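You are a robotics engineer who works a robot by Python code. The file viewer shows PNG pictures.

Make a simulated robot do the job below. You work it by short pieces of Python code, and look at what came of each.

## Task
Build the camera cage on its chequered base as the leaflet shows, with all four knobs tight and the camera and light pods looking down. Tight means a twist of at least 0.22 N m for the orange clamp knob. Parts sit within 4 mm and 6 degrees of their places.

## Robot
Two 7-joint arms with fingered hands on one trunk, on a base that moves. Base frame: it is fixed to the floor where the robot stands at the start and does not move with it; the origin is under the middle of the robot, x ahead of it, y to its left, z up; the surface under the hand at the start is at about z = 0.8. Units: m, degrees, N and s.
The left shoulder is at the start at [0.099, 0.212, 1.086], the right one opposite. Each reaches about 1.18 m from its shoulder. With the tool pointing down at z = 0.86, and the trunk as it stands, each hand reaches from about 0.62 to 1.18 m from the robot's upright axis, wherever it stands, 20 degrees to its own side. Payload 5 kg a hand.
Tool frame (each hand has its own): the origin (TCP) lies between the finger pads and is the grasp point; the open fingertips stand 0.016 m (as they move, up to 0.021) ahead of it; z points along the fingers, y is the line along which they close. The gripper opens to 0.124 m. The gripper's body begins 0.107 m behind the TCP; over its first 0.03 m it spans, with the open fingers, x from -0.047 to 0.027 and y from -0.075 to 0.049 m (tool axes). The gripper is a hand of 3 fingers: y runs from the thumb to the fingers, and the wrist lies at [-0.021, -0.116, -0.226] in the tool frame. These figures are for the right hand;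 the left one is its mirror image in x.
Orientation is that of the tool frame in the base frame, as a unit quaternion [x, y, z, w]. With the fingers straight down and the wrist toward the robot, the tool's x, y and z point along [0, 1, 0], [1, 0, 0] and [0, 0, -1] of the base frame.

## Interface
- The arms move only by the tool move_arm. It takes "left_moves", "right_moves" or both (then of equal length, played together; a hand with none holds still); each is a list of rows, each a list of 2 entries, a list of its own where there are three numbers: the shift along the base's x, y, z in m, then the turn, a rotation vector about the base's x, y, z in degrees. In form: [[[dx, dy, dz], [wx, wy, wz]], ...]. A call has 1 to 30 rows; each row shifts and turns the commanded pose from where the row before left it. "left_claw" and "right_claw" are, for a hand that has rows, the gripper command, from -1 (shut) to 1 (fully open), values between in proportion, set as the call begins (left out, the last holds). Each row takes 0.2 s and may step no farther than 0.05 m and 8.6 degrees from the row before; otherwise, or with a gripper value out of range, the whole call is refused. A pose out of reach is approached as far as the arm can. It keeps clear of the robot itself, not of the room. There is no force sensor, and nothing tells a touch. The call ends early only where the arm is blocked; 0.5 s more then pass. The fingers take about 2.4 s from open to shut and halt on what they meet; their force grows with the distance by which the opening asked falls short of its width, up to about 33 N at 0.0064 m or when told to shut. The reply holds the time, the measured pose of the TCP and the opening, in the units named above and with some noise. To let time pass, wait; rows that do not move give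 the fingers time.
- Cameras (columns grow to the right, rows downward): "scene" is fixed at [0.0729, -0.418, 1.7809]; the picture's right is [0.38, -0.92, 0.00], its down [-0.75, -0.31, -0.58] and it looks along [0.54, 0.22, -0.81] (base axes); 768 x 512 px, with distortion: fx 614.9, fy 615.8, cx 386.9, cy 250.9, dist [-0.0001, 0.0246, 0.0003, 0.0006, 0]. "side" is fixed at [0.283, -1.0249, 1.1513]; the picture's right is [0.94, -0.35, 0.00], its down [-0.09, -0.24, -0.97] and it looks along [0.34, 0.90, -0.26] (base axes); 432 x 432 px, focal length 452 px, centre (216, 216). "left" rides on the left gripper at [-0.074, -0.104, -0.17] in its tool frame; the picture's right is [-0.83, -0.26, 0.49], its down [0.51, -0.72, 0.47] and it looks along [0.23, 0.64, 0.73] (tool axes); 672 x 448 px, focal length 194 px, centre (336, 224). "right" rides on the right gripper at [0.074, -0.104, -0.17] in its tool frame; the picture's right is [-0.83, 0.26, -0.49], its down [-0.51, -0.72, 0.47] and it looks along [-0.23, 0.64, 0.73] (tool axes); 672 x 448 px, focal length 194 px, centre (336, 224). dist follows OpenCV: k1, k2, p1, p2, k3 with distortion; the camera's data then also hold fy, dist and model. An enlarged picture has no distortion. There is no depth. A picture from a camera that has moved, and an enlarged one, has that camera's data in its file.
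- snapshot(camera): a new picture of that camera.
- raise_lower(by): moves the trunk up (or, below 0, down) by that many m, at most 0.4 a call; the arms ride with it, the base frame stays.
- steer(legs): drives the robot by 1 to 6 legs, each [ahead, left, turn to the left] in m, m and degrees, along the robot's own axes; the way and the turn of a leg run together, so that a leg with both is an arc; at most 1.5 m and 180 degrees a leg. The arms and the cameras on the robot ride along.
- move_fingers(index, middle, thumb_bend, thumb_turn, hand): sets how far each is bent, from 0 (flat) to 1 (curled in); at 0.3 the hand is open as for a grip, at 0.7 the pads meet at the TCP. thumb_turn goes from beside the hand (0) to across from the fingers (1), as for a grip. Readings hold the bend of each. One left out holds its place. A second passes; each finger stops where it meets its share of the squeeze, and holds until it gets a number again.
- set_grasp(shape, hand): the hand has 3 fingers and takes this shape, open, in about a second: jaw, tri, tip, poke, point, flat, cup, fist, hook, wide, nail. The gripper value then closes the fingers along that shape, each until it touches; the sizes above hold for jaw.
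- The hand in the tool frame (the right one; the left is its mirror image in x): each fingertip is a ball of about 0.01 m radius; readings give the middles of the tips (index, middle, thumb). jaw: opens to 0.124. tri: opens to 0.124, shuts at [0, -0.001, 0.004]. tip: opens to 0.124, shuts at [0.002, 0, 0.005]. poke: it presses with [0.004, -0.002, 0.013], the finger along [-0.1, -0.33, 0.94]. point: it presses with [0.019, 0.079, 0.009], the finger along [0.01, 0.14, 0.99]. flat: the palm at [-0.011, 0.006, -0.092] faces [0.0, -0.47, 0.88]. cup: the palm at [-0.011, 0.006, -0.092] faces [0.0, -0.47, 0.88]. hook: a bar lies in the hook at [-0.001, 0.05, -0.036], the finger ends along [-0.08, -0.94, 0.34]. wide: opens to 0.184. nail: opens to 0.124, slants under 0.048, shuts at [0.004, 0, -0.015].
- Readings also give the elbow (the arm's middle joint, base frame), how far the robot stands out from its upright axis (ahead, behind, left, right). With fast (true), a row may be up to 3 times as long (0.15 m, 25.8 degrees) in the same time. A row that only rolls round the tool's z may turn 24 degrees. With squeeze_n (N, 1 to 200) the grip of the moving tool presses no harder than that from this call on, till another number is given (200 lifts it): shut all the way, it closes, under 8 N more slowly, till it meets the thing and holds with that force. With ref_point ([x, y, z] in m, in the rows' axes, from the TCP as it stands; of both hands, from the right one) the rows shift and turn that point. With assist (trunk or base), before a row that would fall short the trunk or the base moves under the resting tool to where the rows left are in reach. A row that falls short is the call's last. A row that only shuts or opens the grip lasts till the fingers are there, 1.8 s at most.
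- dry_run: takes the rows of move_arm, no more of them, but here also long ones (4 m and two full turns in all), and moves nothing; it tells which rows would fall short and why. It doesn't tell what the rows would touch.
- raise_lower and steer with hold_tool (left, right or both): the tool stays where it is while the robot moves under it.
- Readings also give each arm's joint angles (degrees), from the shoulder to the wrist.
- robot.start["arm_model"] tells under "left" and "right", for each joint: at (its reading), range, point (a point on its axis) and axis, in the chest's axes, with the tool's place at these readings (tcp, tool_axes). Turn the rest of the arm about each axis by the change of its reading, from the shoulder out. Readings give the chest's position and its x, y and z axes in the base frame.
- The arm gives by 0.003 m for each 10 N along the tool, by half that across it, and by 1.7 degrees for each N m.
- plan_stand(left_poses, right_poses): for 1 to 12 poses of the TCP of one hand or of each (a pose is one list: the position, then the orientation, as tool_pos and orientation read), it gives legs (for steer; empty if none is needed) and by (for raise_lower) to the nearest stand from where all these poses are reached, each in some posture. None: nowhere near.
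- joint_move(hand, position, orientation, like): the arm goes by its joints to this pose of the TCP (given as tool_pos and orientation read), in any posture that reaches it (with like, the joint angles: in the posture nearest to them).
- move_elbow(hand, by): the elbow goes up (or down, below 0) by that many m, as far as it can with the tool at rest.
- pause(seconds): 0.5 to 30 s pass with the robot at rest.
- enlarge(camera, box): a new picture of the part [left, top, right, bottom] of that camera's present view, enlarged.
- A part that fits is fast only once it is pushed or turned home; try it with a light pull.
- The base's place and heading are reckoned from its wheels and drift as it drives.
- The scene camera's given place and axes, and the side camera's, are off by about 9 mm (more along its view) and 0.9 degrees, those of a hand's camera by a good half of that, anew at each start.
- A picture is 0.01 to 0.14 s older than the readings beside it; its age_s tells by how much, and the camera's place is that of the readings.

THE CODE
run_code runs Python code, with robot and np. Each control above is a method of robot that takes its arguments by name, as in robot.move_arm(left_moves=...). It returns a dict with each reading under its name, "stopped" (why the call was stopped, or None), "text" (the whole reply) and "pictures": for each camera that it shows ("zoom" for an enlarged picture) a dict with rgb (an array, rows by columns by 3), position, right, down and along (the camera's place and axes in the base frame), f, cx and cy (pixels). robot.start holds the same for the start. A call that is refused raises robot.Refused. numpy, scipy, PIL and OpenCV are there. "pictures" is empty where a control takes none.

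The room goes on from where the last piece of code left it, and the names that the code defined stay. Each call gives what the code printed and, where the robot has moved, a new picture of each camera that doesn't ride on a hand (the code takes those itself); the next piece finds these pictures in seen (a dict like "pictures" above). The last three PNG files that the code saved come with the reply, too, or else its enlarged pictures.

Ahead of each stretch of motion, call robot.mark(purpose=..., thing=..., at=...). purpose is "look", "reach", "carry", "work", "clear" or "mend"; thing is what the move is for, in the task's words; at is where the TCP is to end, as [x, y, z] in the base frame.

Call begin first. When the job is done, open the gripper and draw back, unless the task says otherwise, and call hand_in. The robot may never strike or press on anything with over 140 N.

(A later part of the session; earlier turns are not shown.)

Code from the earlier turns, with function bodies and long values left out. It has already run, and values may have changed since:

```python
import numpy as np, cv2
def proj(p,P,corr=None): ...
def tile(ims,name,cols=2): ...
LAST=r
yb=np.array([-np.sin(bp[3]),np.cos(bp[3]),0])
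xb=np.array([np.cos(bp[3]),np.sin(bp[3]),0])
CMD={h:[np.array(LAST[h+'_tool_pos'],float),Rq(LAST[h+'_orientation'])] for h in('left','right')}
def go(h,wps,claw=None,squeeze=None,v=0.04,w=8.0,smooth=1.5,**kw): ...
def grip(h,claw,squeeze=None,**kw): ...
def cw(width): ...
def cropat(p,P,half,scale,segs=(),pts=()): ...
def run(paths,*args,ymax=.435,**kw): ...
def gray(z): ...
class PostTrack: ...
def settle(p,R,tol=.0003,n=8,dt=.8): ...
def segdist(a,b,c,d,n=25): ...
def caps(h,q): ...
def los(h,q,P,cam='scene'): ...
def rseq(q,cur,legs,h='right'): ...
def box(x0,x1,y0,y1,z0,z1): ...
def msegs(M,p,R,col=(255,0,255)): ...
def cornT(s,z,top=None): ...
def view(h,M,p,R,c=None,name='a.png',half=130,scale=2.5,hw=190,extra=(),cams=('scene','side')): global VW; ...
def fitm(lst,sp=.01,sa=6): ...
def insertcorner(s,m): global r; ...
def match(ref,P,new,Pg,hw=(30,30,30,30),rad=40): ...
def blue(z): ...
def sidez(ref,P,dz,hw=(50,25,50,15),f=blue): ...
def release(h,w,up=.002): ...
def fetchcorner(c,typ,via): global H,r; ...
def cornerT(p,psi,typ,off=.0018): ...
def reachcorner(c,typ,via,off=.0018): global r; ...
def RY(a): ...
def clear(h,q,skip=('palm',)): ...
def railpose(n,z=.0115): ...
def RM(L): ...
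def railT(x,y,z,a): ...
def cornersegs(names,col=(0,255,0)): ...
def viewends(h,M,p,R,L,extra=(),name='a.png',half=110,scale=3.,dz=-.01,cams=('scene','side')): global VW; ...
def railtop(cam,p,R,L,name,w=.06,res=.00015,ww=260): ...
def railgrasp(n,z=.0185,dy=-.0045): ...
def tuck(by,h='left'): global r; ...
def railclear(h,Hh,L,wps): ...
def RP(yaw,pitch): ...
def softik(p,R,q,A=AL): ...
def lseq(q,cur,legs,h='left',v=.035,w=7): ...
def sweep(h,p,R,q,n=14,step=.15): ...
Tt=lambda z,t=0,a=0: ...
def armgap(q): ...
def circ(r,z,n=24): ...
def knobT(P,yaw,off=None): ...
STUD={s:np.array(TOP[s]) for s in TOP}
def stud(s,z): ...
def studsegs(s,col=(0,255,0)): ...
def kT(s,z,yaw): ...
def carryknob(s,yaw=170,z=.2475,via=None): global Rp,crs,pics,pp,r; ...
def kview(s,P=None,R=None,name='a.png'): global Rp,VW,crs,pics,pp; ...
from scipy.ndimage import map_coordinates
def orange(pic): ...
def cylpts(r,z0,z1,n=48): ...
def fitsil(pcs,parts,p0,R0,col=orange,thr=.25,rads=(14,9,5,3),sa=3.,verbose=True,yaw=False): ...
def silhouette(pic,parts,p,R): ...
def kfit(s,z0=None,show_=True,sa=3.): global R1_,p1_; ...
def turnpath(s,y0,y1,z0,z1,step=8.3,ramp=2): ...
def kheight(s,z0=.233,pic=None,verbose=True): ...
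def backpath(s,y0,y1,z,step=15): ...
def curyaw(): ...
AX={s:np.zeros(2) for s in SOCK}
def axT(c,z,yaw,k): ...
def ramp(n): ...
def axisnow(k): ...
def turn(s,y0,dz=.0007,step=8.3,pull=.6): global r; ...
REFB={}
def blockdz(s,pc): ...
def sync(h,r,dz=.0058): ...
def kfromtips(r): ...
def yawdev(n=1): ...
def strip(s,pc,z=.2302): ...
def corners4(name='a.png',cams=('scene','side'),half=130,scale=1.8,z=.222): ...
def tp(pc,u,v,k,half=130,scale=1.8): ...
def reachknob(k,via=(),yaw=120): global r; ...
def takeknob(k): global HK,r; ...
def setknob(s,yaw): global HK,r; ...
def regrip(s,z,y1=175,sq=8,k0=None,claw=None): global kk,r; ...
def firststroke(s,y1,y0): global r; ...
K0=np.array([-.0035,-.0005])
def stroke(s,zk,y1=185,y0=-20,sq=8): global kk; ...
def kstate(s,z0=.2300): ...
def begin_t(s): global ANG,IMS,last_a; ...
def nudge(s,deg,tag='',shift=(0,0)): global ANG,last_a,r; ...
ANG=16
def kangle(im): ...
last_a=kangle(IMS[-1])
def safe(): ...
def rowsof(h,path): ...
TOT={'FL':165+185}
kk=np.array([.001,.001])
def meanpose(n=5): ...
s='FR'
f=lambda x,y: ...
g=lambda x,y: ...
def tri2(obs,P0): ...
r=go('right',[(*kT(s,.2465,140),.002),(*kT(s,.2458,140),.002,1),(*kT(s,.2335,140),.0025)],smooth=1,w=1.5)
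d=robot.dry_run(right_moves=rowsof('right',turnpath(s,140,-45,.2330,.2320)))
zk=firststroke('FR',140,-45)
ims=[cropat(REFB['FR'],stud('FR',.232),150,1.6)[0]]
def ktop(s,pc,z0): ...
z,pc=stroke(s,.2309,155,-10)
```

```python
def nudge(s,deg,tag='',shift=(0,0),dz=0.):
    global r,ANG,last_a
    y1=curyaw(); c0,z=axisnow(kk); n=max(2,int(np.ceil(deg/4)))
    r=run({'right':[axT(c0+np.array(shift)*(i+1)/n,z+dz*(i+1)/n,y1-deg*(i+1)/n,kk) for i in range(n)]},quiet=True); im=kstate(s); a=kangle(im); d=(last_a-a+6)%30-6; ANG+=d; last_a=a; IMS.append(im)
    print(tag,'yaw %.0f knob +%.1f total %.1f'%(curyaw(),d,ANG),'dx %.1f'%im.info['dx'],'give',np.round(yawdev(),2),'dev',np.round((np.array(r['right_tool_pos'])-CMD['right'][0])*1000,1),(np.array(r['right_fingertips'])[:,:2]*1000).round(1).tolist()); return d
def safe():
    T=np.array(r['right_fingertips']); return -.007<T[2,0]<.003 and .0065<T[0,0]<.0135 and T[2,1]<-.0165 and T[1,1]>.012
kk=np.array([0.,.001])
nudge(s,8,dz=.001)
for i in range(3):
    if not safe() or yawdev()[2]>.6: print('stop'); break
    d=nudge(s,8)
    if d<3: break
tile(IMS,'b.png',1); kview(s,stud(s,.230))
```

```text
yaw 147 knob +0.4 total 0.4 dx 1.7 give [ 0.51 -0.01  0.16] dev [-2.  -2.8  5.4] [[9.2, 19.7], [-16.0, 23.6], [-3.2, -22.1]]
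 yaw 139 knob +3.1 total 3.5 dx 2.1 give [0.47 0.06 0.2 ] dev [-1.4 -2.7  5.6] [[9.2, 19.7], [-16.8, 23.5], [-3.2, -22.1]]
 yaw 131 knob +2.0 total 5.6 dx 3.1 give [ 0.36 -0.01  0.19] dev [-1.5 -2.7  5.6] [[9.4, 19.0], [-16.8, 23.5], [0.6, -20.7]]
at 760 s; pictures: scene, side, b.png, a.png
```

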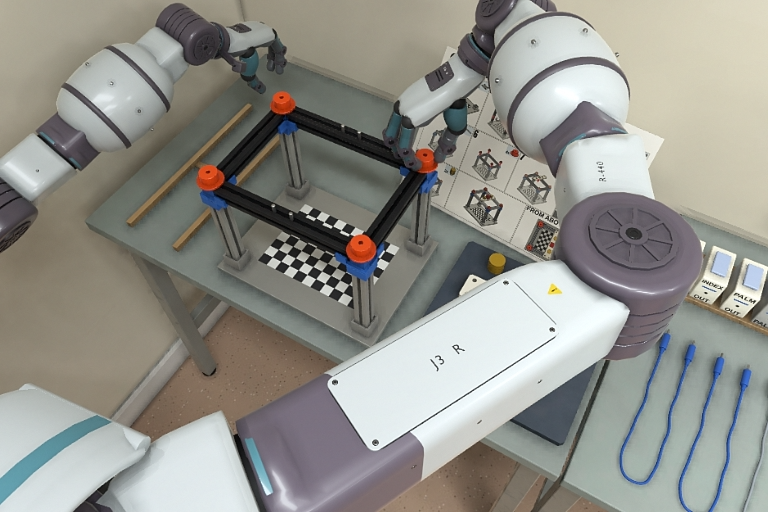

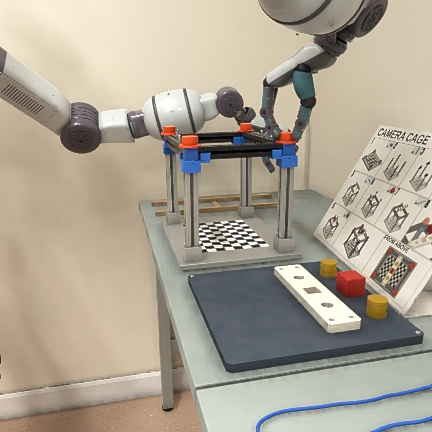

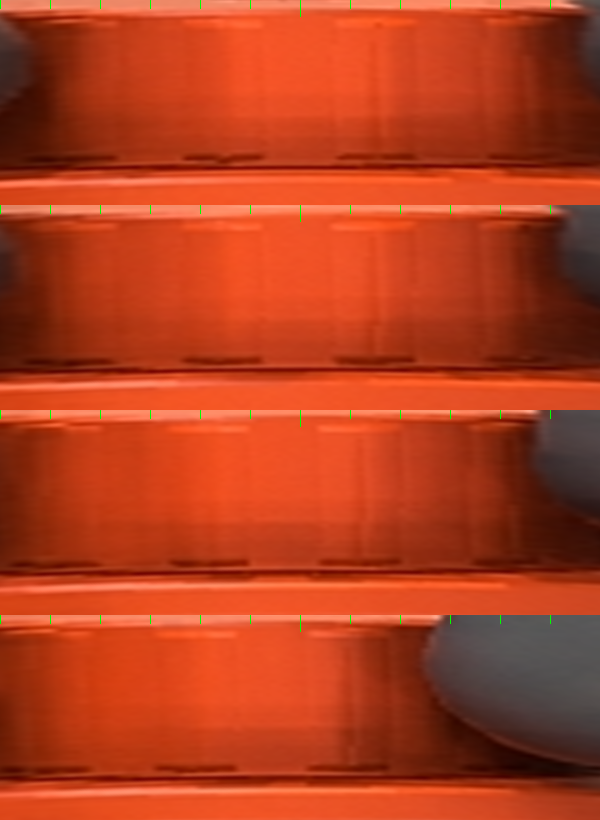

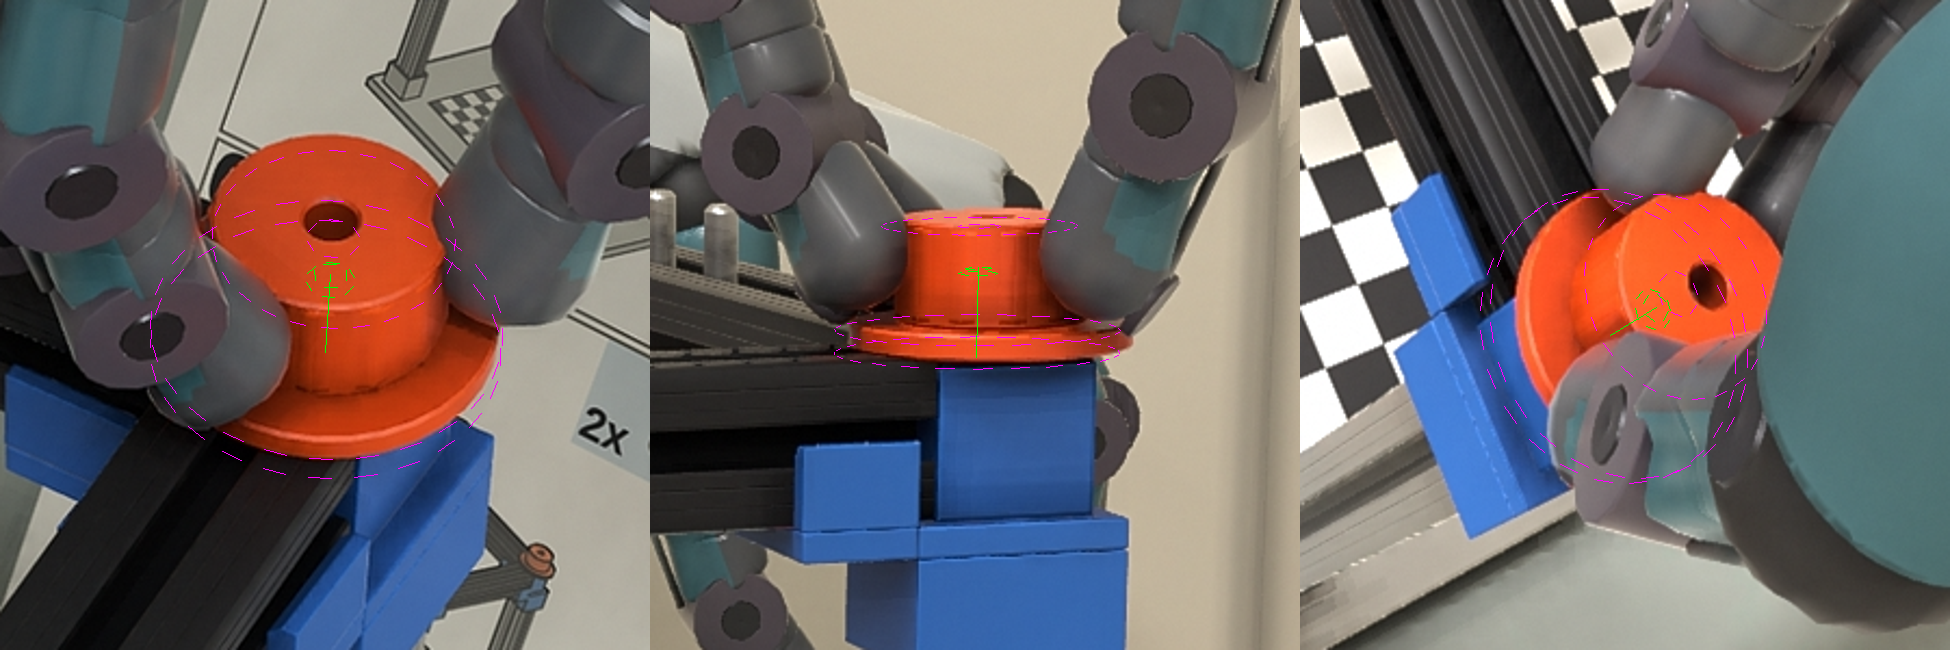

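```python
robot.mark(purpose='mend',thing='grip the orange clamp knob anew, clear of its flange',at=axT(STUD[s],.231,150,K0)[0].tolist())
print(axisnow(kk),AX[s])
regrip(s,.2311,150,20,k0=(.0008,.001),claw=cw(.011)); begin_t(s); kview(s,stud(s,.230)); IMS[0].save('b.png')
```

```text
(array([ 0.0995, -0.1391]), np.float64(0.22978533726873107)) [-0.0008  0.0018]
 grip t 763.5 k [-2.5  0.9] axis off [0.9 4.6] dev [-2.6 -2.   5.7] [[0.0088, 0.0198, 0.0046], [-0.016, 0.0182, 0.0051], [-0.0008, -0.0209, 0.0029]]
angle 7.0532205238450425 [ 0.15  0.2  -0.15]
at 764 s; pictures: scene, side, a.png, b.png
```

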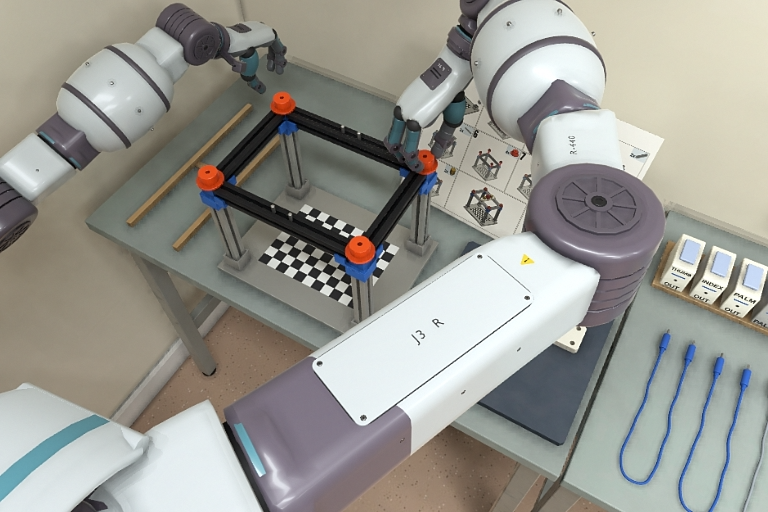

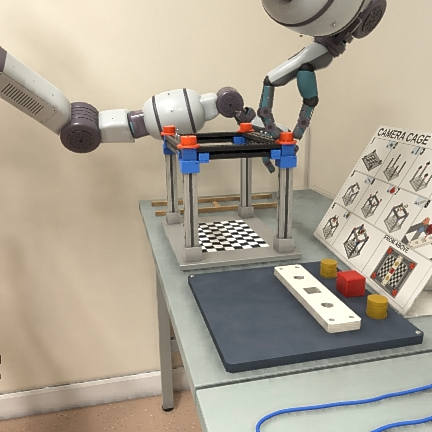

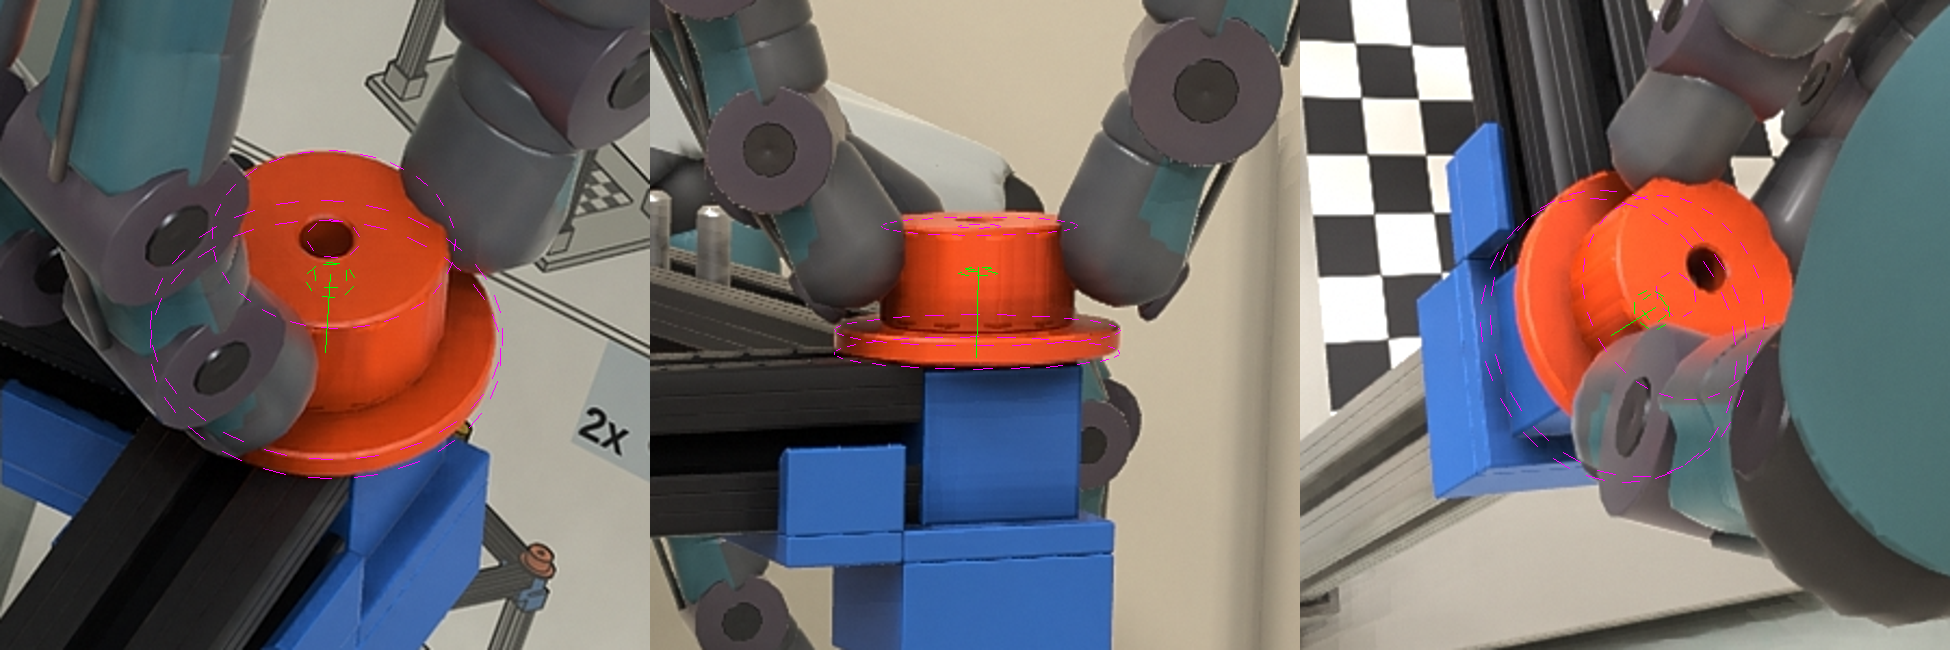

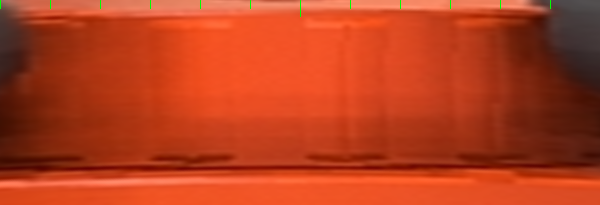

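```python
kk=np.array([-.001,.001]); tx=CMD['right'][1][:,0]; sh=-.001*np.array([tx@xb,tx@yb])
nudge(s,8,shift=sh); kk=np.array([0.,.001])
for i in range(3):
    if not safe() or yawdev()[2]>.6: print('stop'); break
    d=nudge(s,8)
    if d<3: break
tile(IMS,'b.png',1); kview(s,stud(s,.230))
```

```text
yaw 142 knob +-2.4 total -2.4 dx 1.7 give [ 0.24 -0.27  0.41] dev [-1.5 -1.8  4.4] [[10.2, 20.1], [-16.0, 18.2], [-2.4, -20.9]]
 yaw 134 knob +-1.6 total -4.0 dx 1.0 give [0.11 0.04 0.22] dev [-4.6 -3.5  4.5] [[10.2, 20.1], [-16.3, 19.1], [-3.1, -21.5]]
at 766 s; pictures: scene, side, b.png, a.png
```

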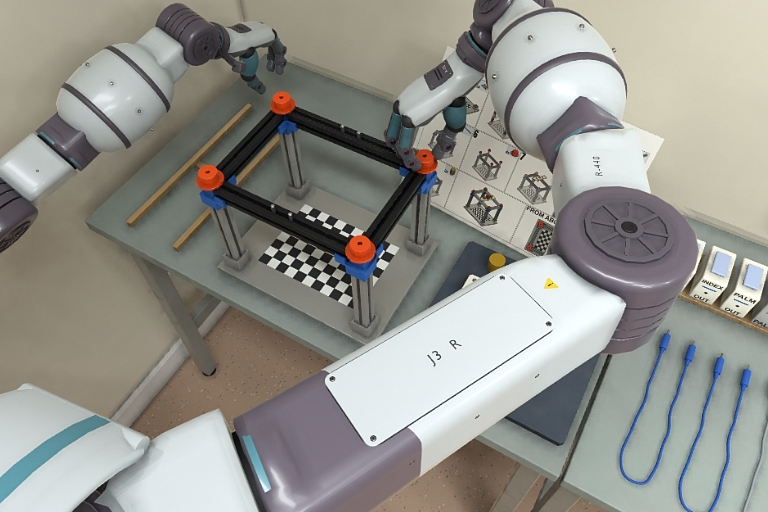

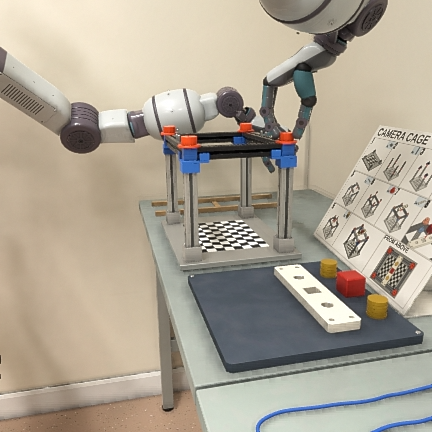

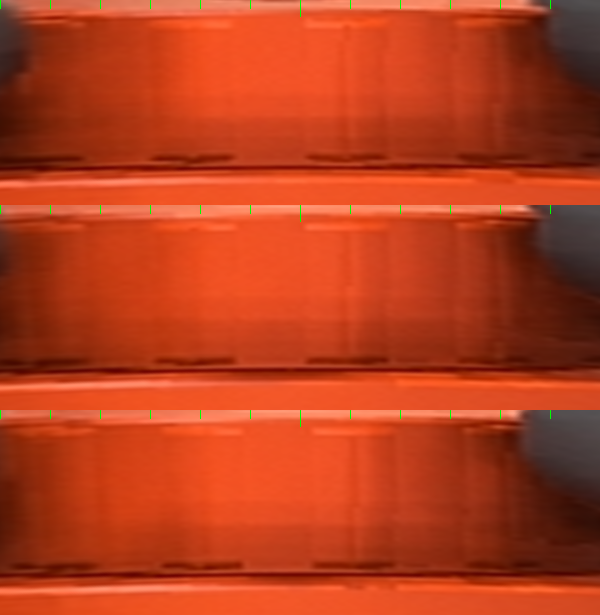

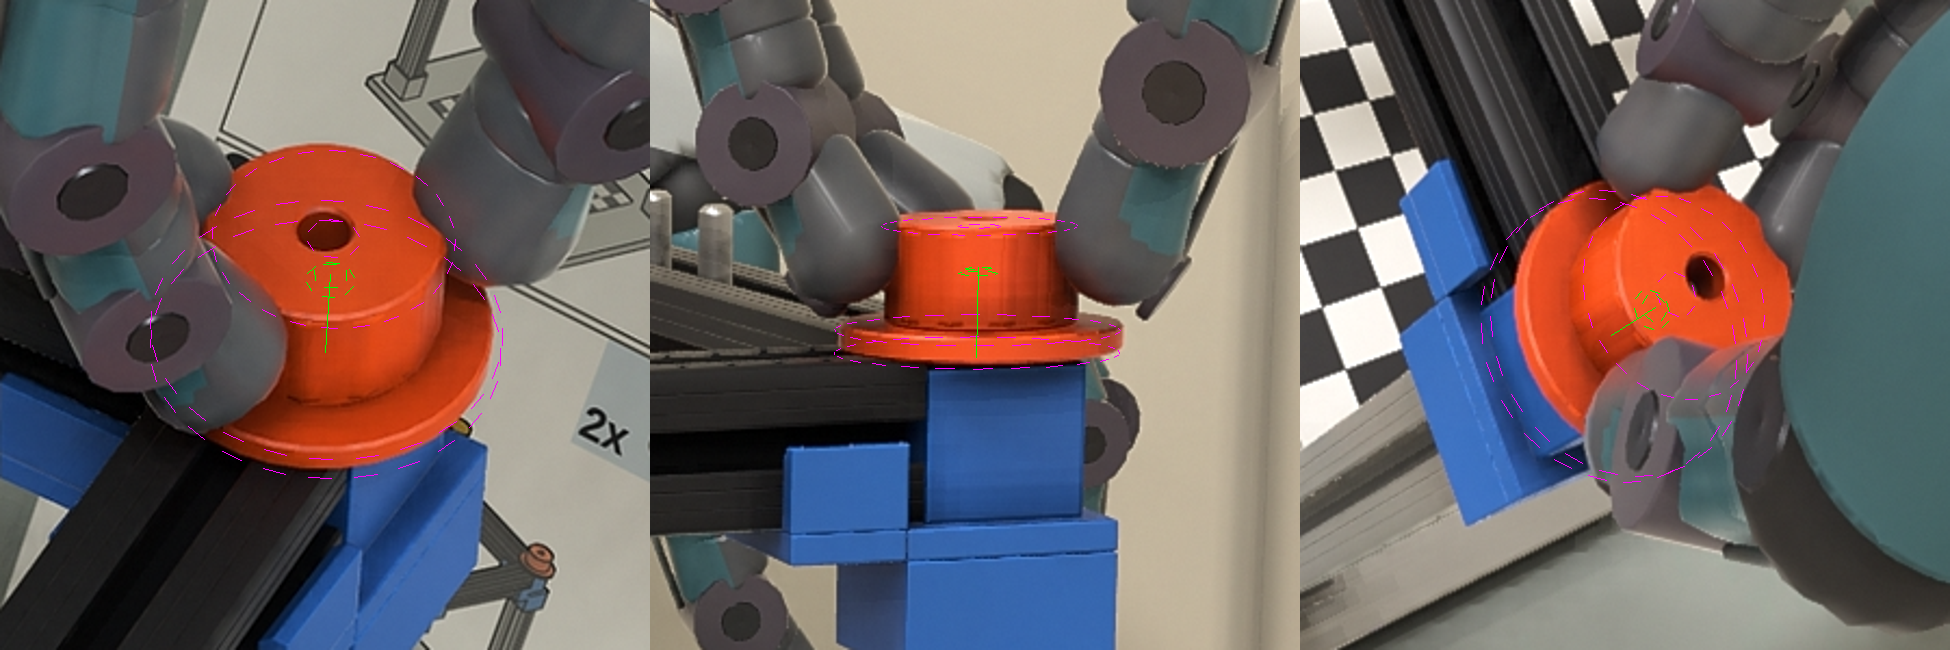

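```python
r=grip('right',cw(.011),squeeze=28,quiet=True); print(r['right_fingertips'])
for i in range(2):
    if not safe(): print('stop'); break
    d=nudge(s,7,shift=(-.0002,-.0005))
    if yawdev()[2]>.75: break
tile(IMS[2:],'b.png',1); kview(s,stud(s,.230))
```

```text
[[0.0104, 0.0194, 0.0049], [-0.0152, 0.0183, 0.0049], [0.0011, -0.02, 0.0029]]
 yaw 127 knob +1.7 total -2.3 dx 2.1 give [ 0.23 -0.41  0.54] dev [-4.6 -3.1  4.9] [[9.7, 18.7], [-15.2, 18.3], [-1.4, -20.3]]
 yaw 120 knob +3.6 total 1.3 dx 2.4 give [ 0.13 -0.09  0.56] dev [-3.5 -1.6  5.4] [[9.7, 18.7], [-14.1, 19.9], [-1.0, -19.9]]
at 768 s; pictures: scene, side, b.png, a.png
```

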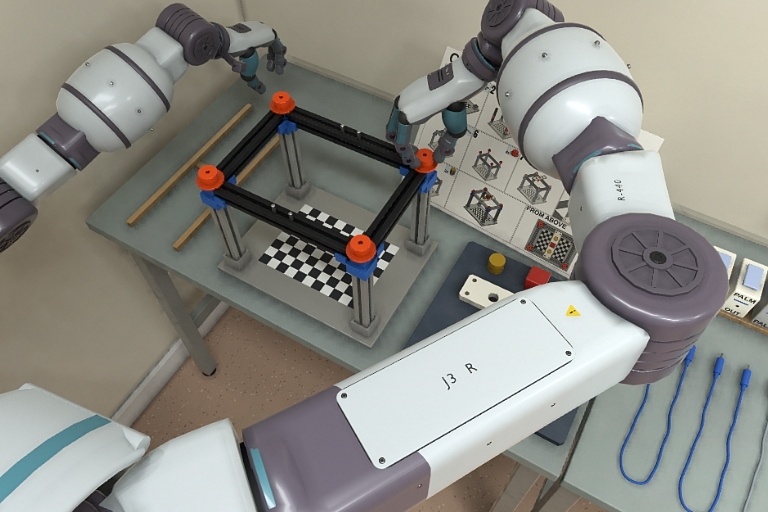

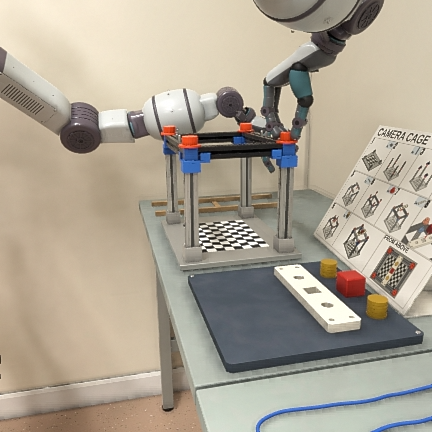

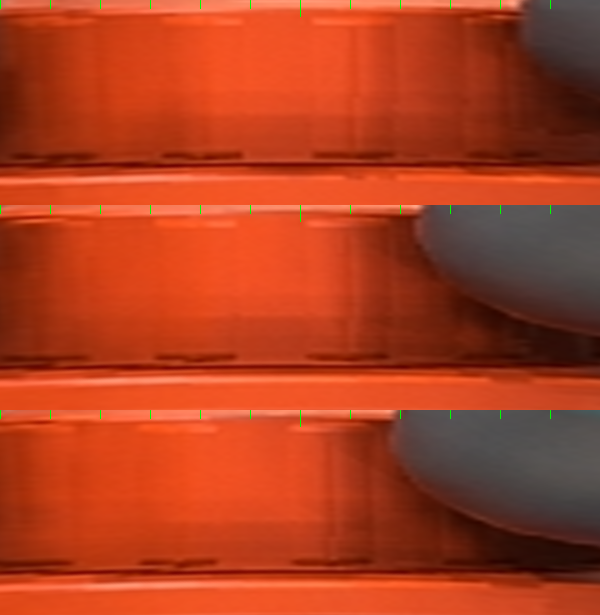

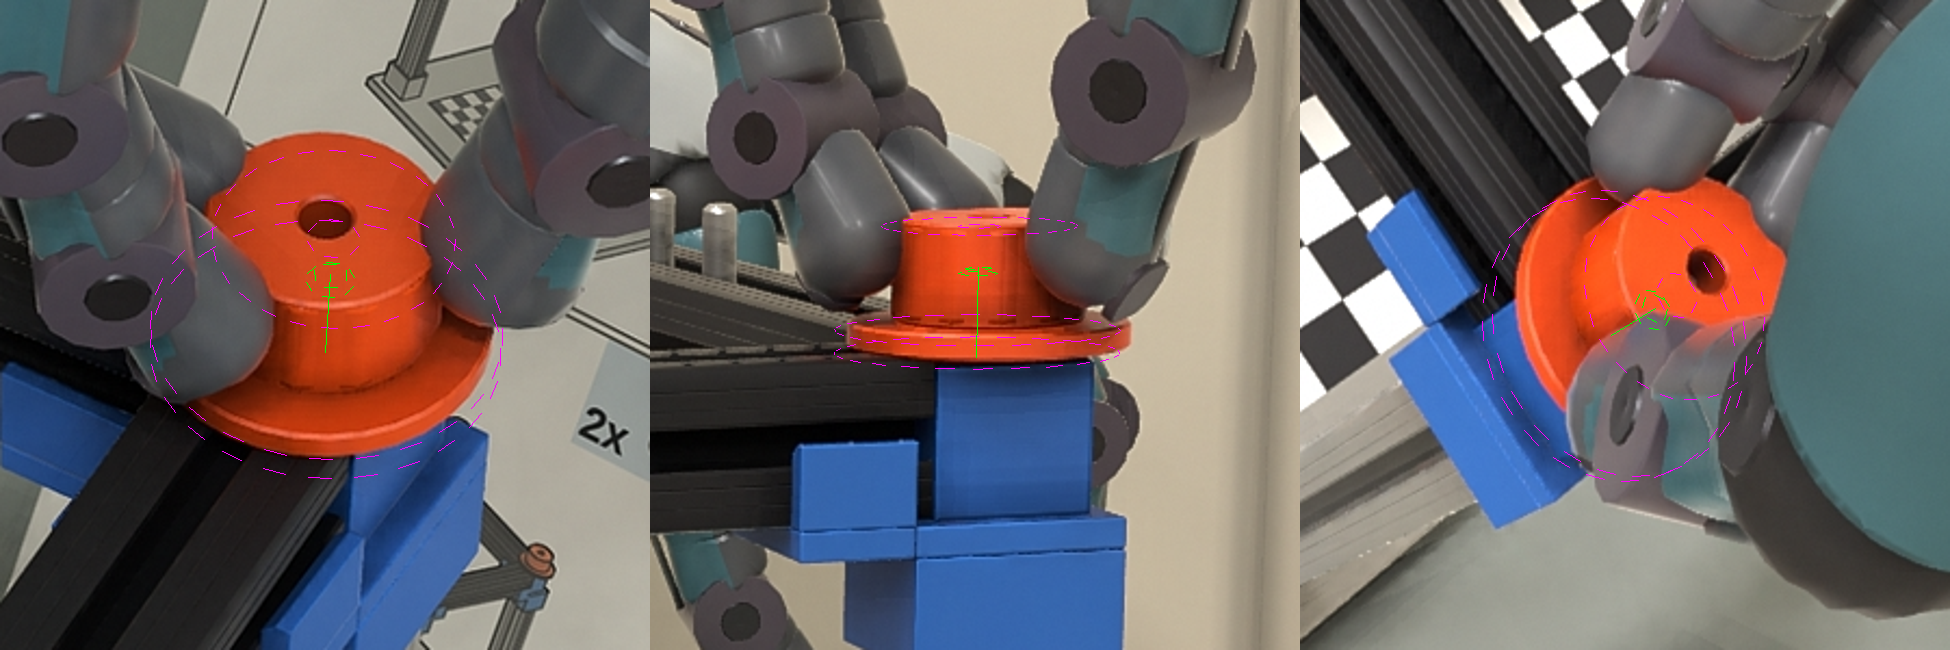

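```python
d=nudge(s,7,shift=(-.0015,-.001))
if safe() and yawdev()[2]<.7 and d>3: d=nudge(s,7,shift=(-.0005,-.0005))
tile(IMS[4:],'b.png',1); kview(s,stud(s,.230))
```

```text
yaw 113 knob +3.5 total 4.9 dx 1.7 give [ 0.02 -0.11  0.71] dev [-2.5 -1.9  6.1] [[9.0, 18.6], [-16.3, 20.3], [-0.9, -19.6]]
at 769 s; pictures: scene, side, b.png, a.png
```

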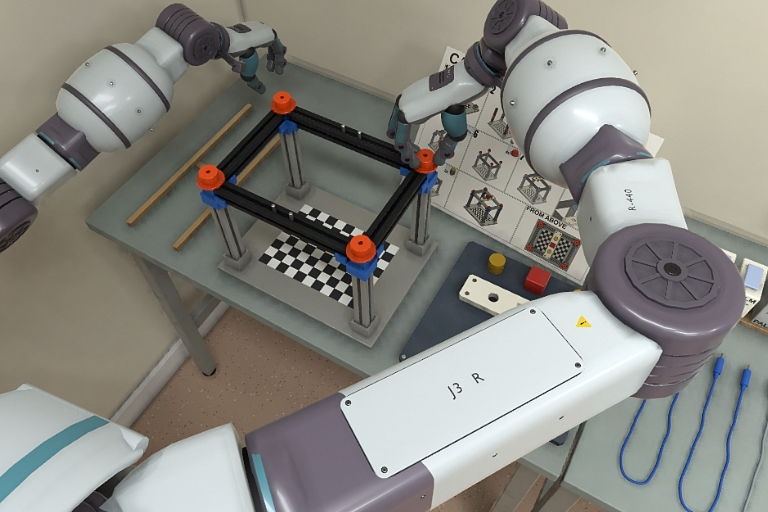

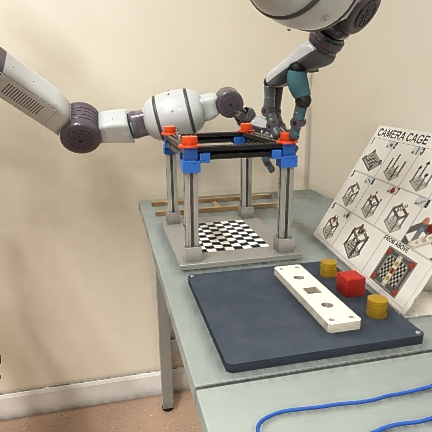

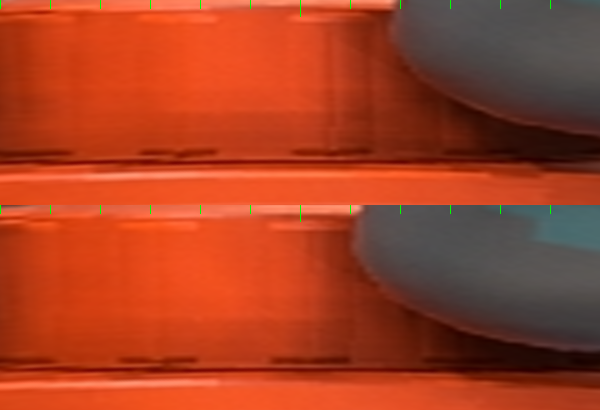

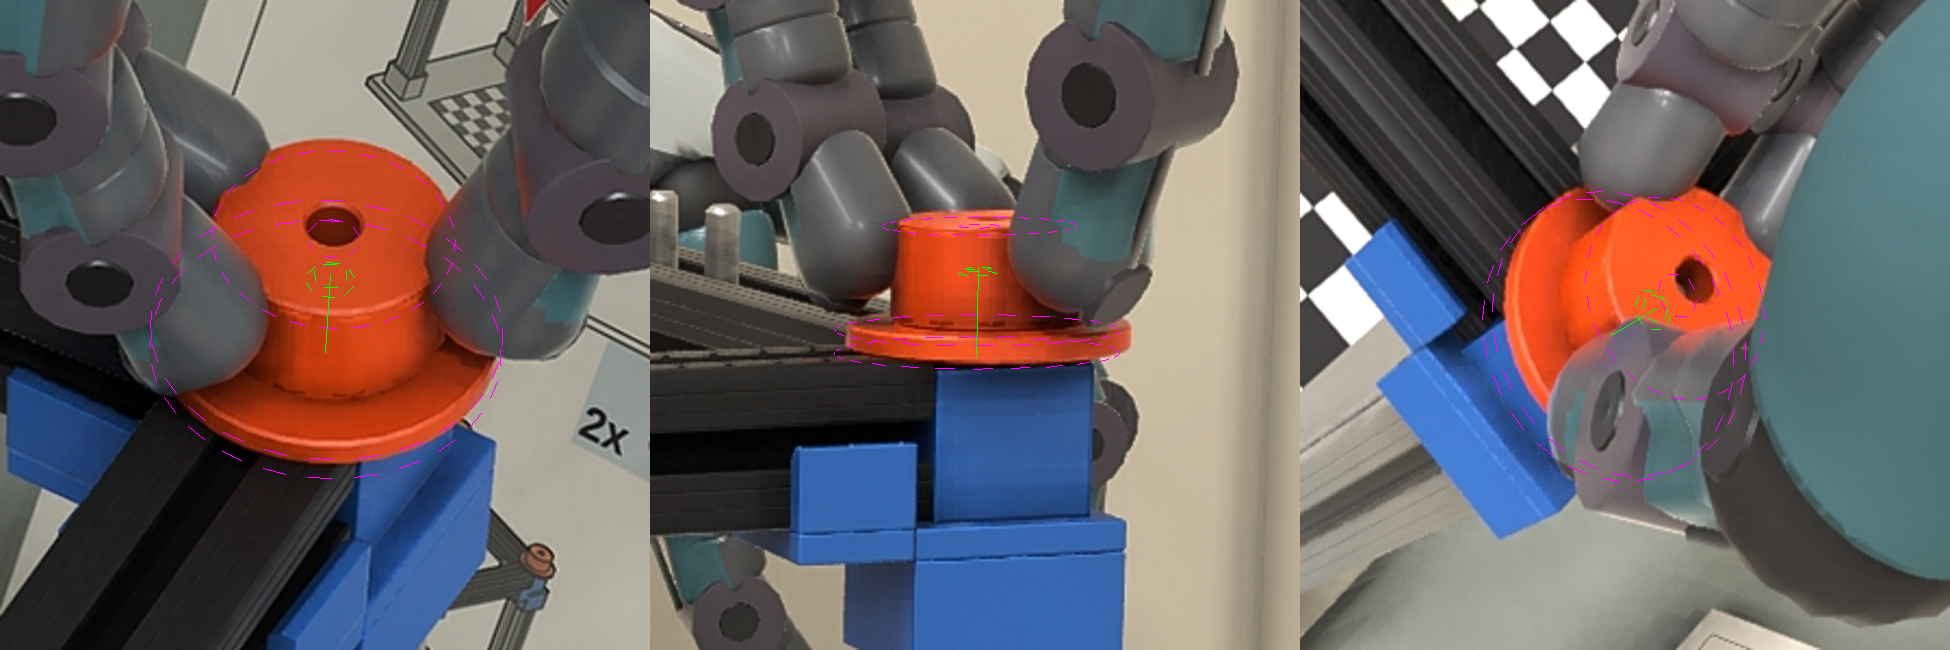

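```python
s='NR'; AX[s]=np.array([.0005,.0008]); k0=np.array([.0012,.001])
p0,R0=CMD['right']; g,Rg=axT(STUD[s]+AX[s],.2306,160,k0)
robot.mark(purpose='reach',thing='near-right orange clamp knob, to finish tightening it',at=g.tolist())
wps=[(p0+[0,0,.004],R0,.003,3),(p0+[0,0,.034],R0,.02),(g+[0,0,.034],Rg),(g,Rg,.012)]
rseq(np.radians(LAST['right_joint angles']),CMD['right'],[('k',wps)])
r=go('right',wps,claw=cw(.046),squeeze=8); sync('right',r); print(axisnow(k0))
kview(s,stud(s,.230)); corners4('c.png')
```

```text
k marg 22 err 0.000 [ 103   50  -94  104  124  -91 -100] elb [ 0.37 -0.55  1.33] los palm 0.033 | palm 0.098
right t 773.1 stop None pos_b [-0.1    -0.1405  0.254 ] dev [-2.4 -1.7  6. ] [ 0.4  0.1 -0.2] w 0.0454 q [103.3, 50.6, -93.8, 104.6, 124.4, -91.2, -100.0] elb_b [-0.228 -0.531  0.518]
(array([-0.0992, -0.1393]), np.float64(0.23078533726873118))
at 773 s; pictures: scene, side, a.png, c.png
```

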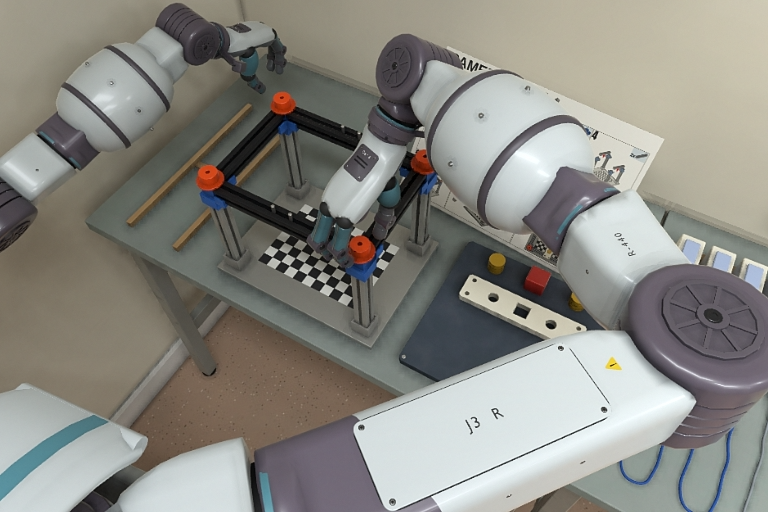

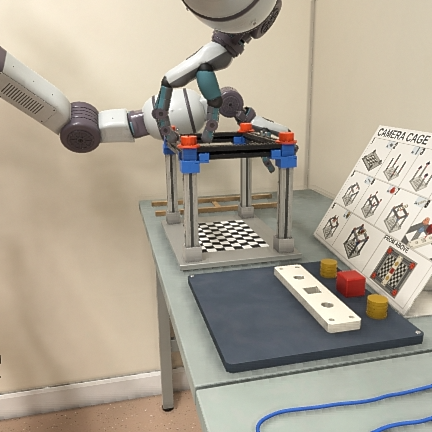

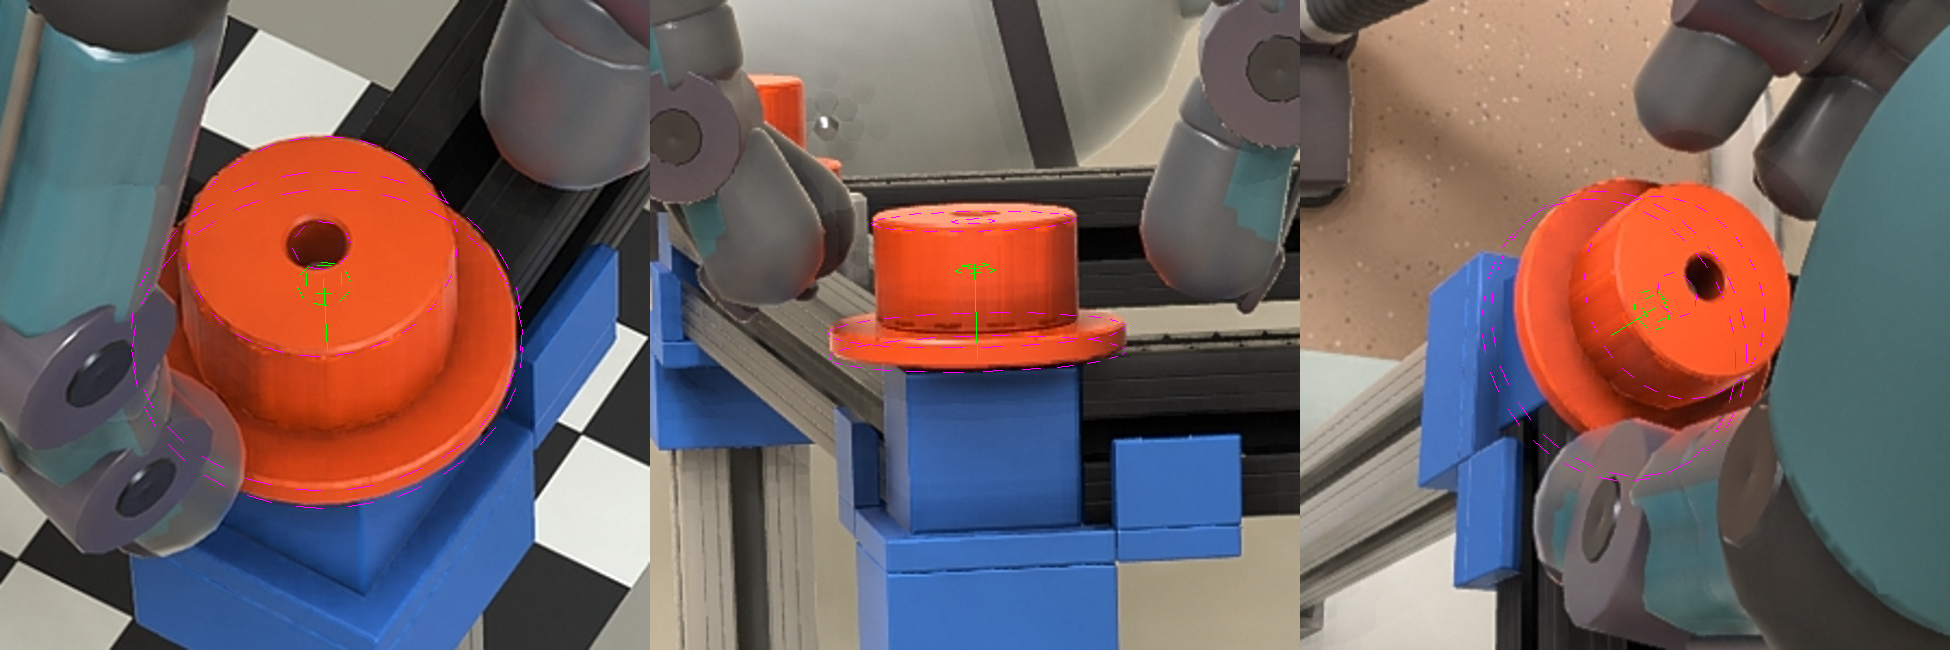

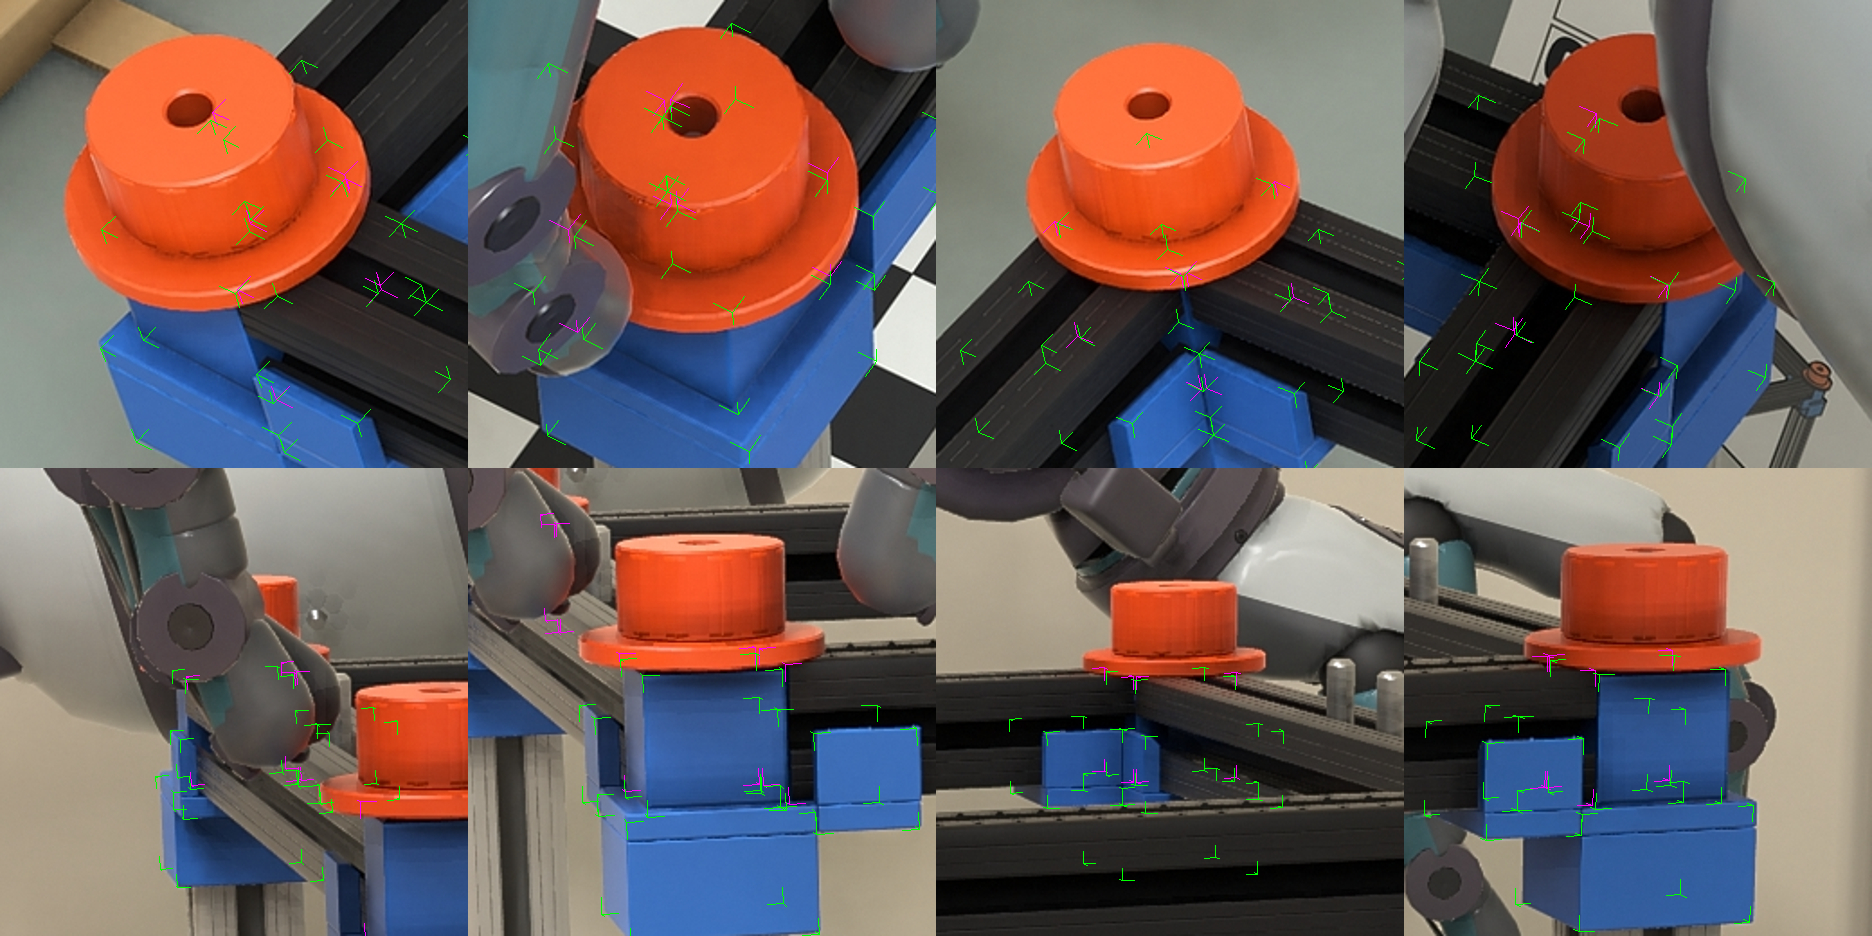

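```python
robot.mark(purpose='work',thing='tighten the orange clamp knob',at=axT(STUD[s],.230,120,K0)[0].tolist())
r=grip('right',cw(.011),squeeze=20,quiet=True); print(r['right_fingertips'],np.round(kfromtips(r)*1000,1)); begin_t(s)
T=np.array(r['right_fingertips']); assert T[1,1]<.0215
kk=np.array([0.,.001]); tx=CMD['right'][1][:,0]; sh=-.0007*np.array([tx@xb,tx@yb])
nudge(s,8,shift=sh)
for i in range(2):
    if not safe() or yawdev()[2]>.6: print('stop'); break
    d=nudge(s,8)
tile(IMS,'b.png',1); kview(s,stud(s,.230))
```

```text
[[0.0091, 0.0213, 0.0056], [-0.0159, 0.0208, 0.0032], [-0.0004, -0.0216, 0.0033]] [-3.   1.5]
angle 9.908601462944235 [ 0.35  0.08 -0.  ]
 yaw 152 knob +-0.5 total -0.5 dx 1.4 give [ 0.46 -0.15  0.25] dev [-3.1 -1.9  5.6] [[9.0, 19.1], [-14.9, 20.1], [-2.5, -20.4]]
 yaw 144 knob +0.3 total -0.3 dx 2.4 give [ 0.26 -0.01  0.51] dev [-4.5 -1.4  5.6] [[9.0, 19.1], [-15.5, 20.6], [-1.3, -20.8]]
 yaw 136 knob +-1.0 total -1.2 dx 2.7 give [0.22 0.08 0.48] dev [-4.6 -1.7  5.7] [[8.5, 18.3], [-15.5, 20.6], [-1.6, -20.8]]
at 777 s; pictures: scene, side, b.png, a.png
```

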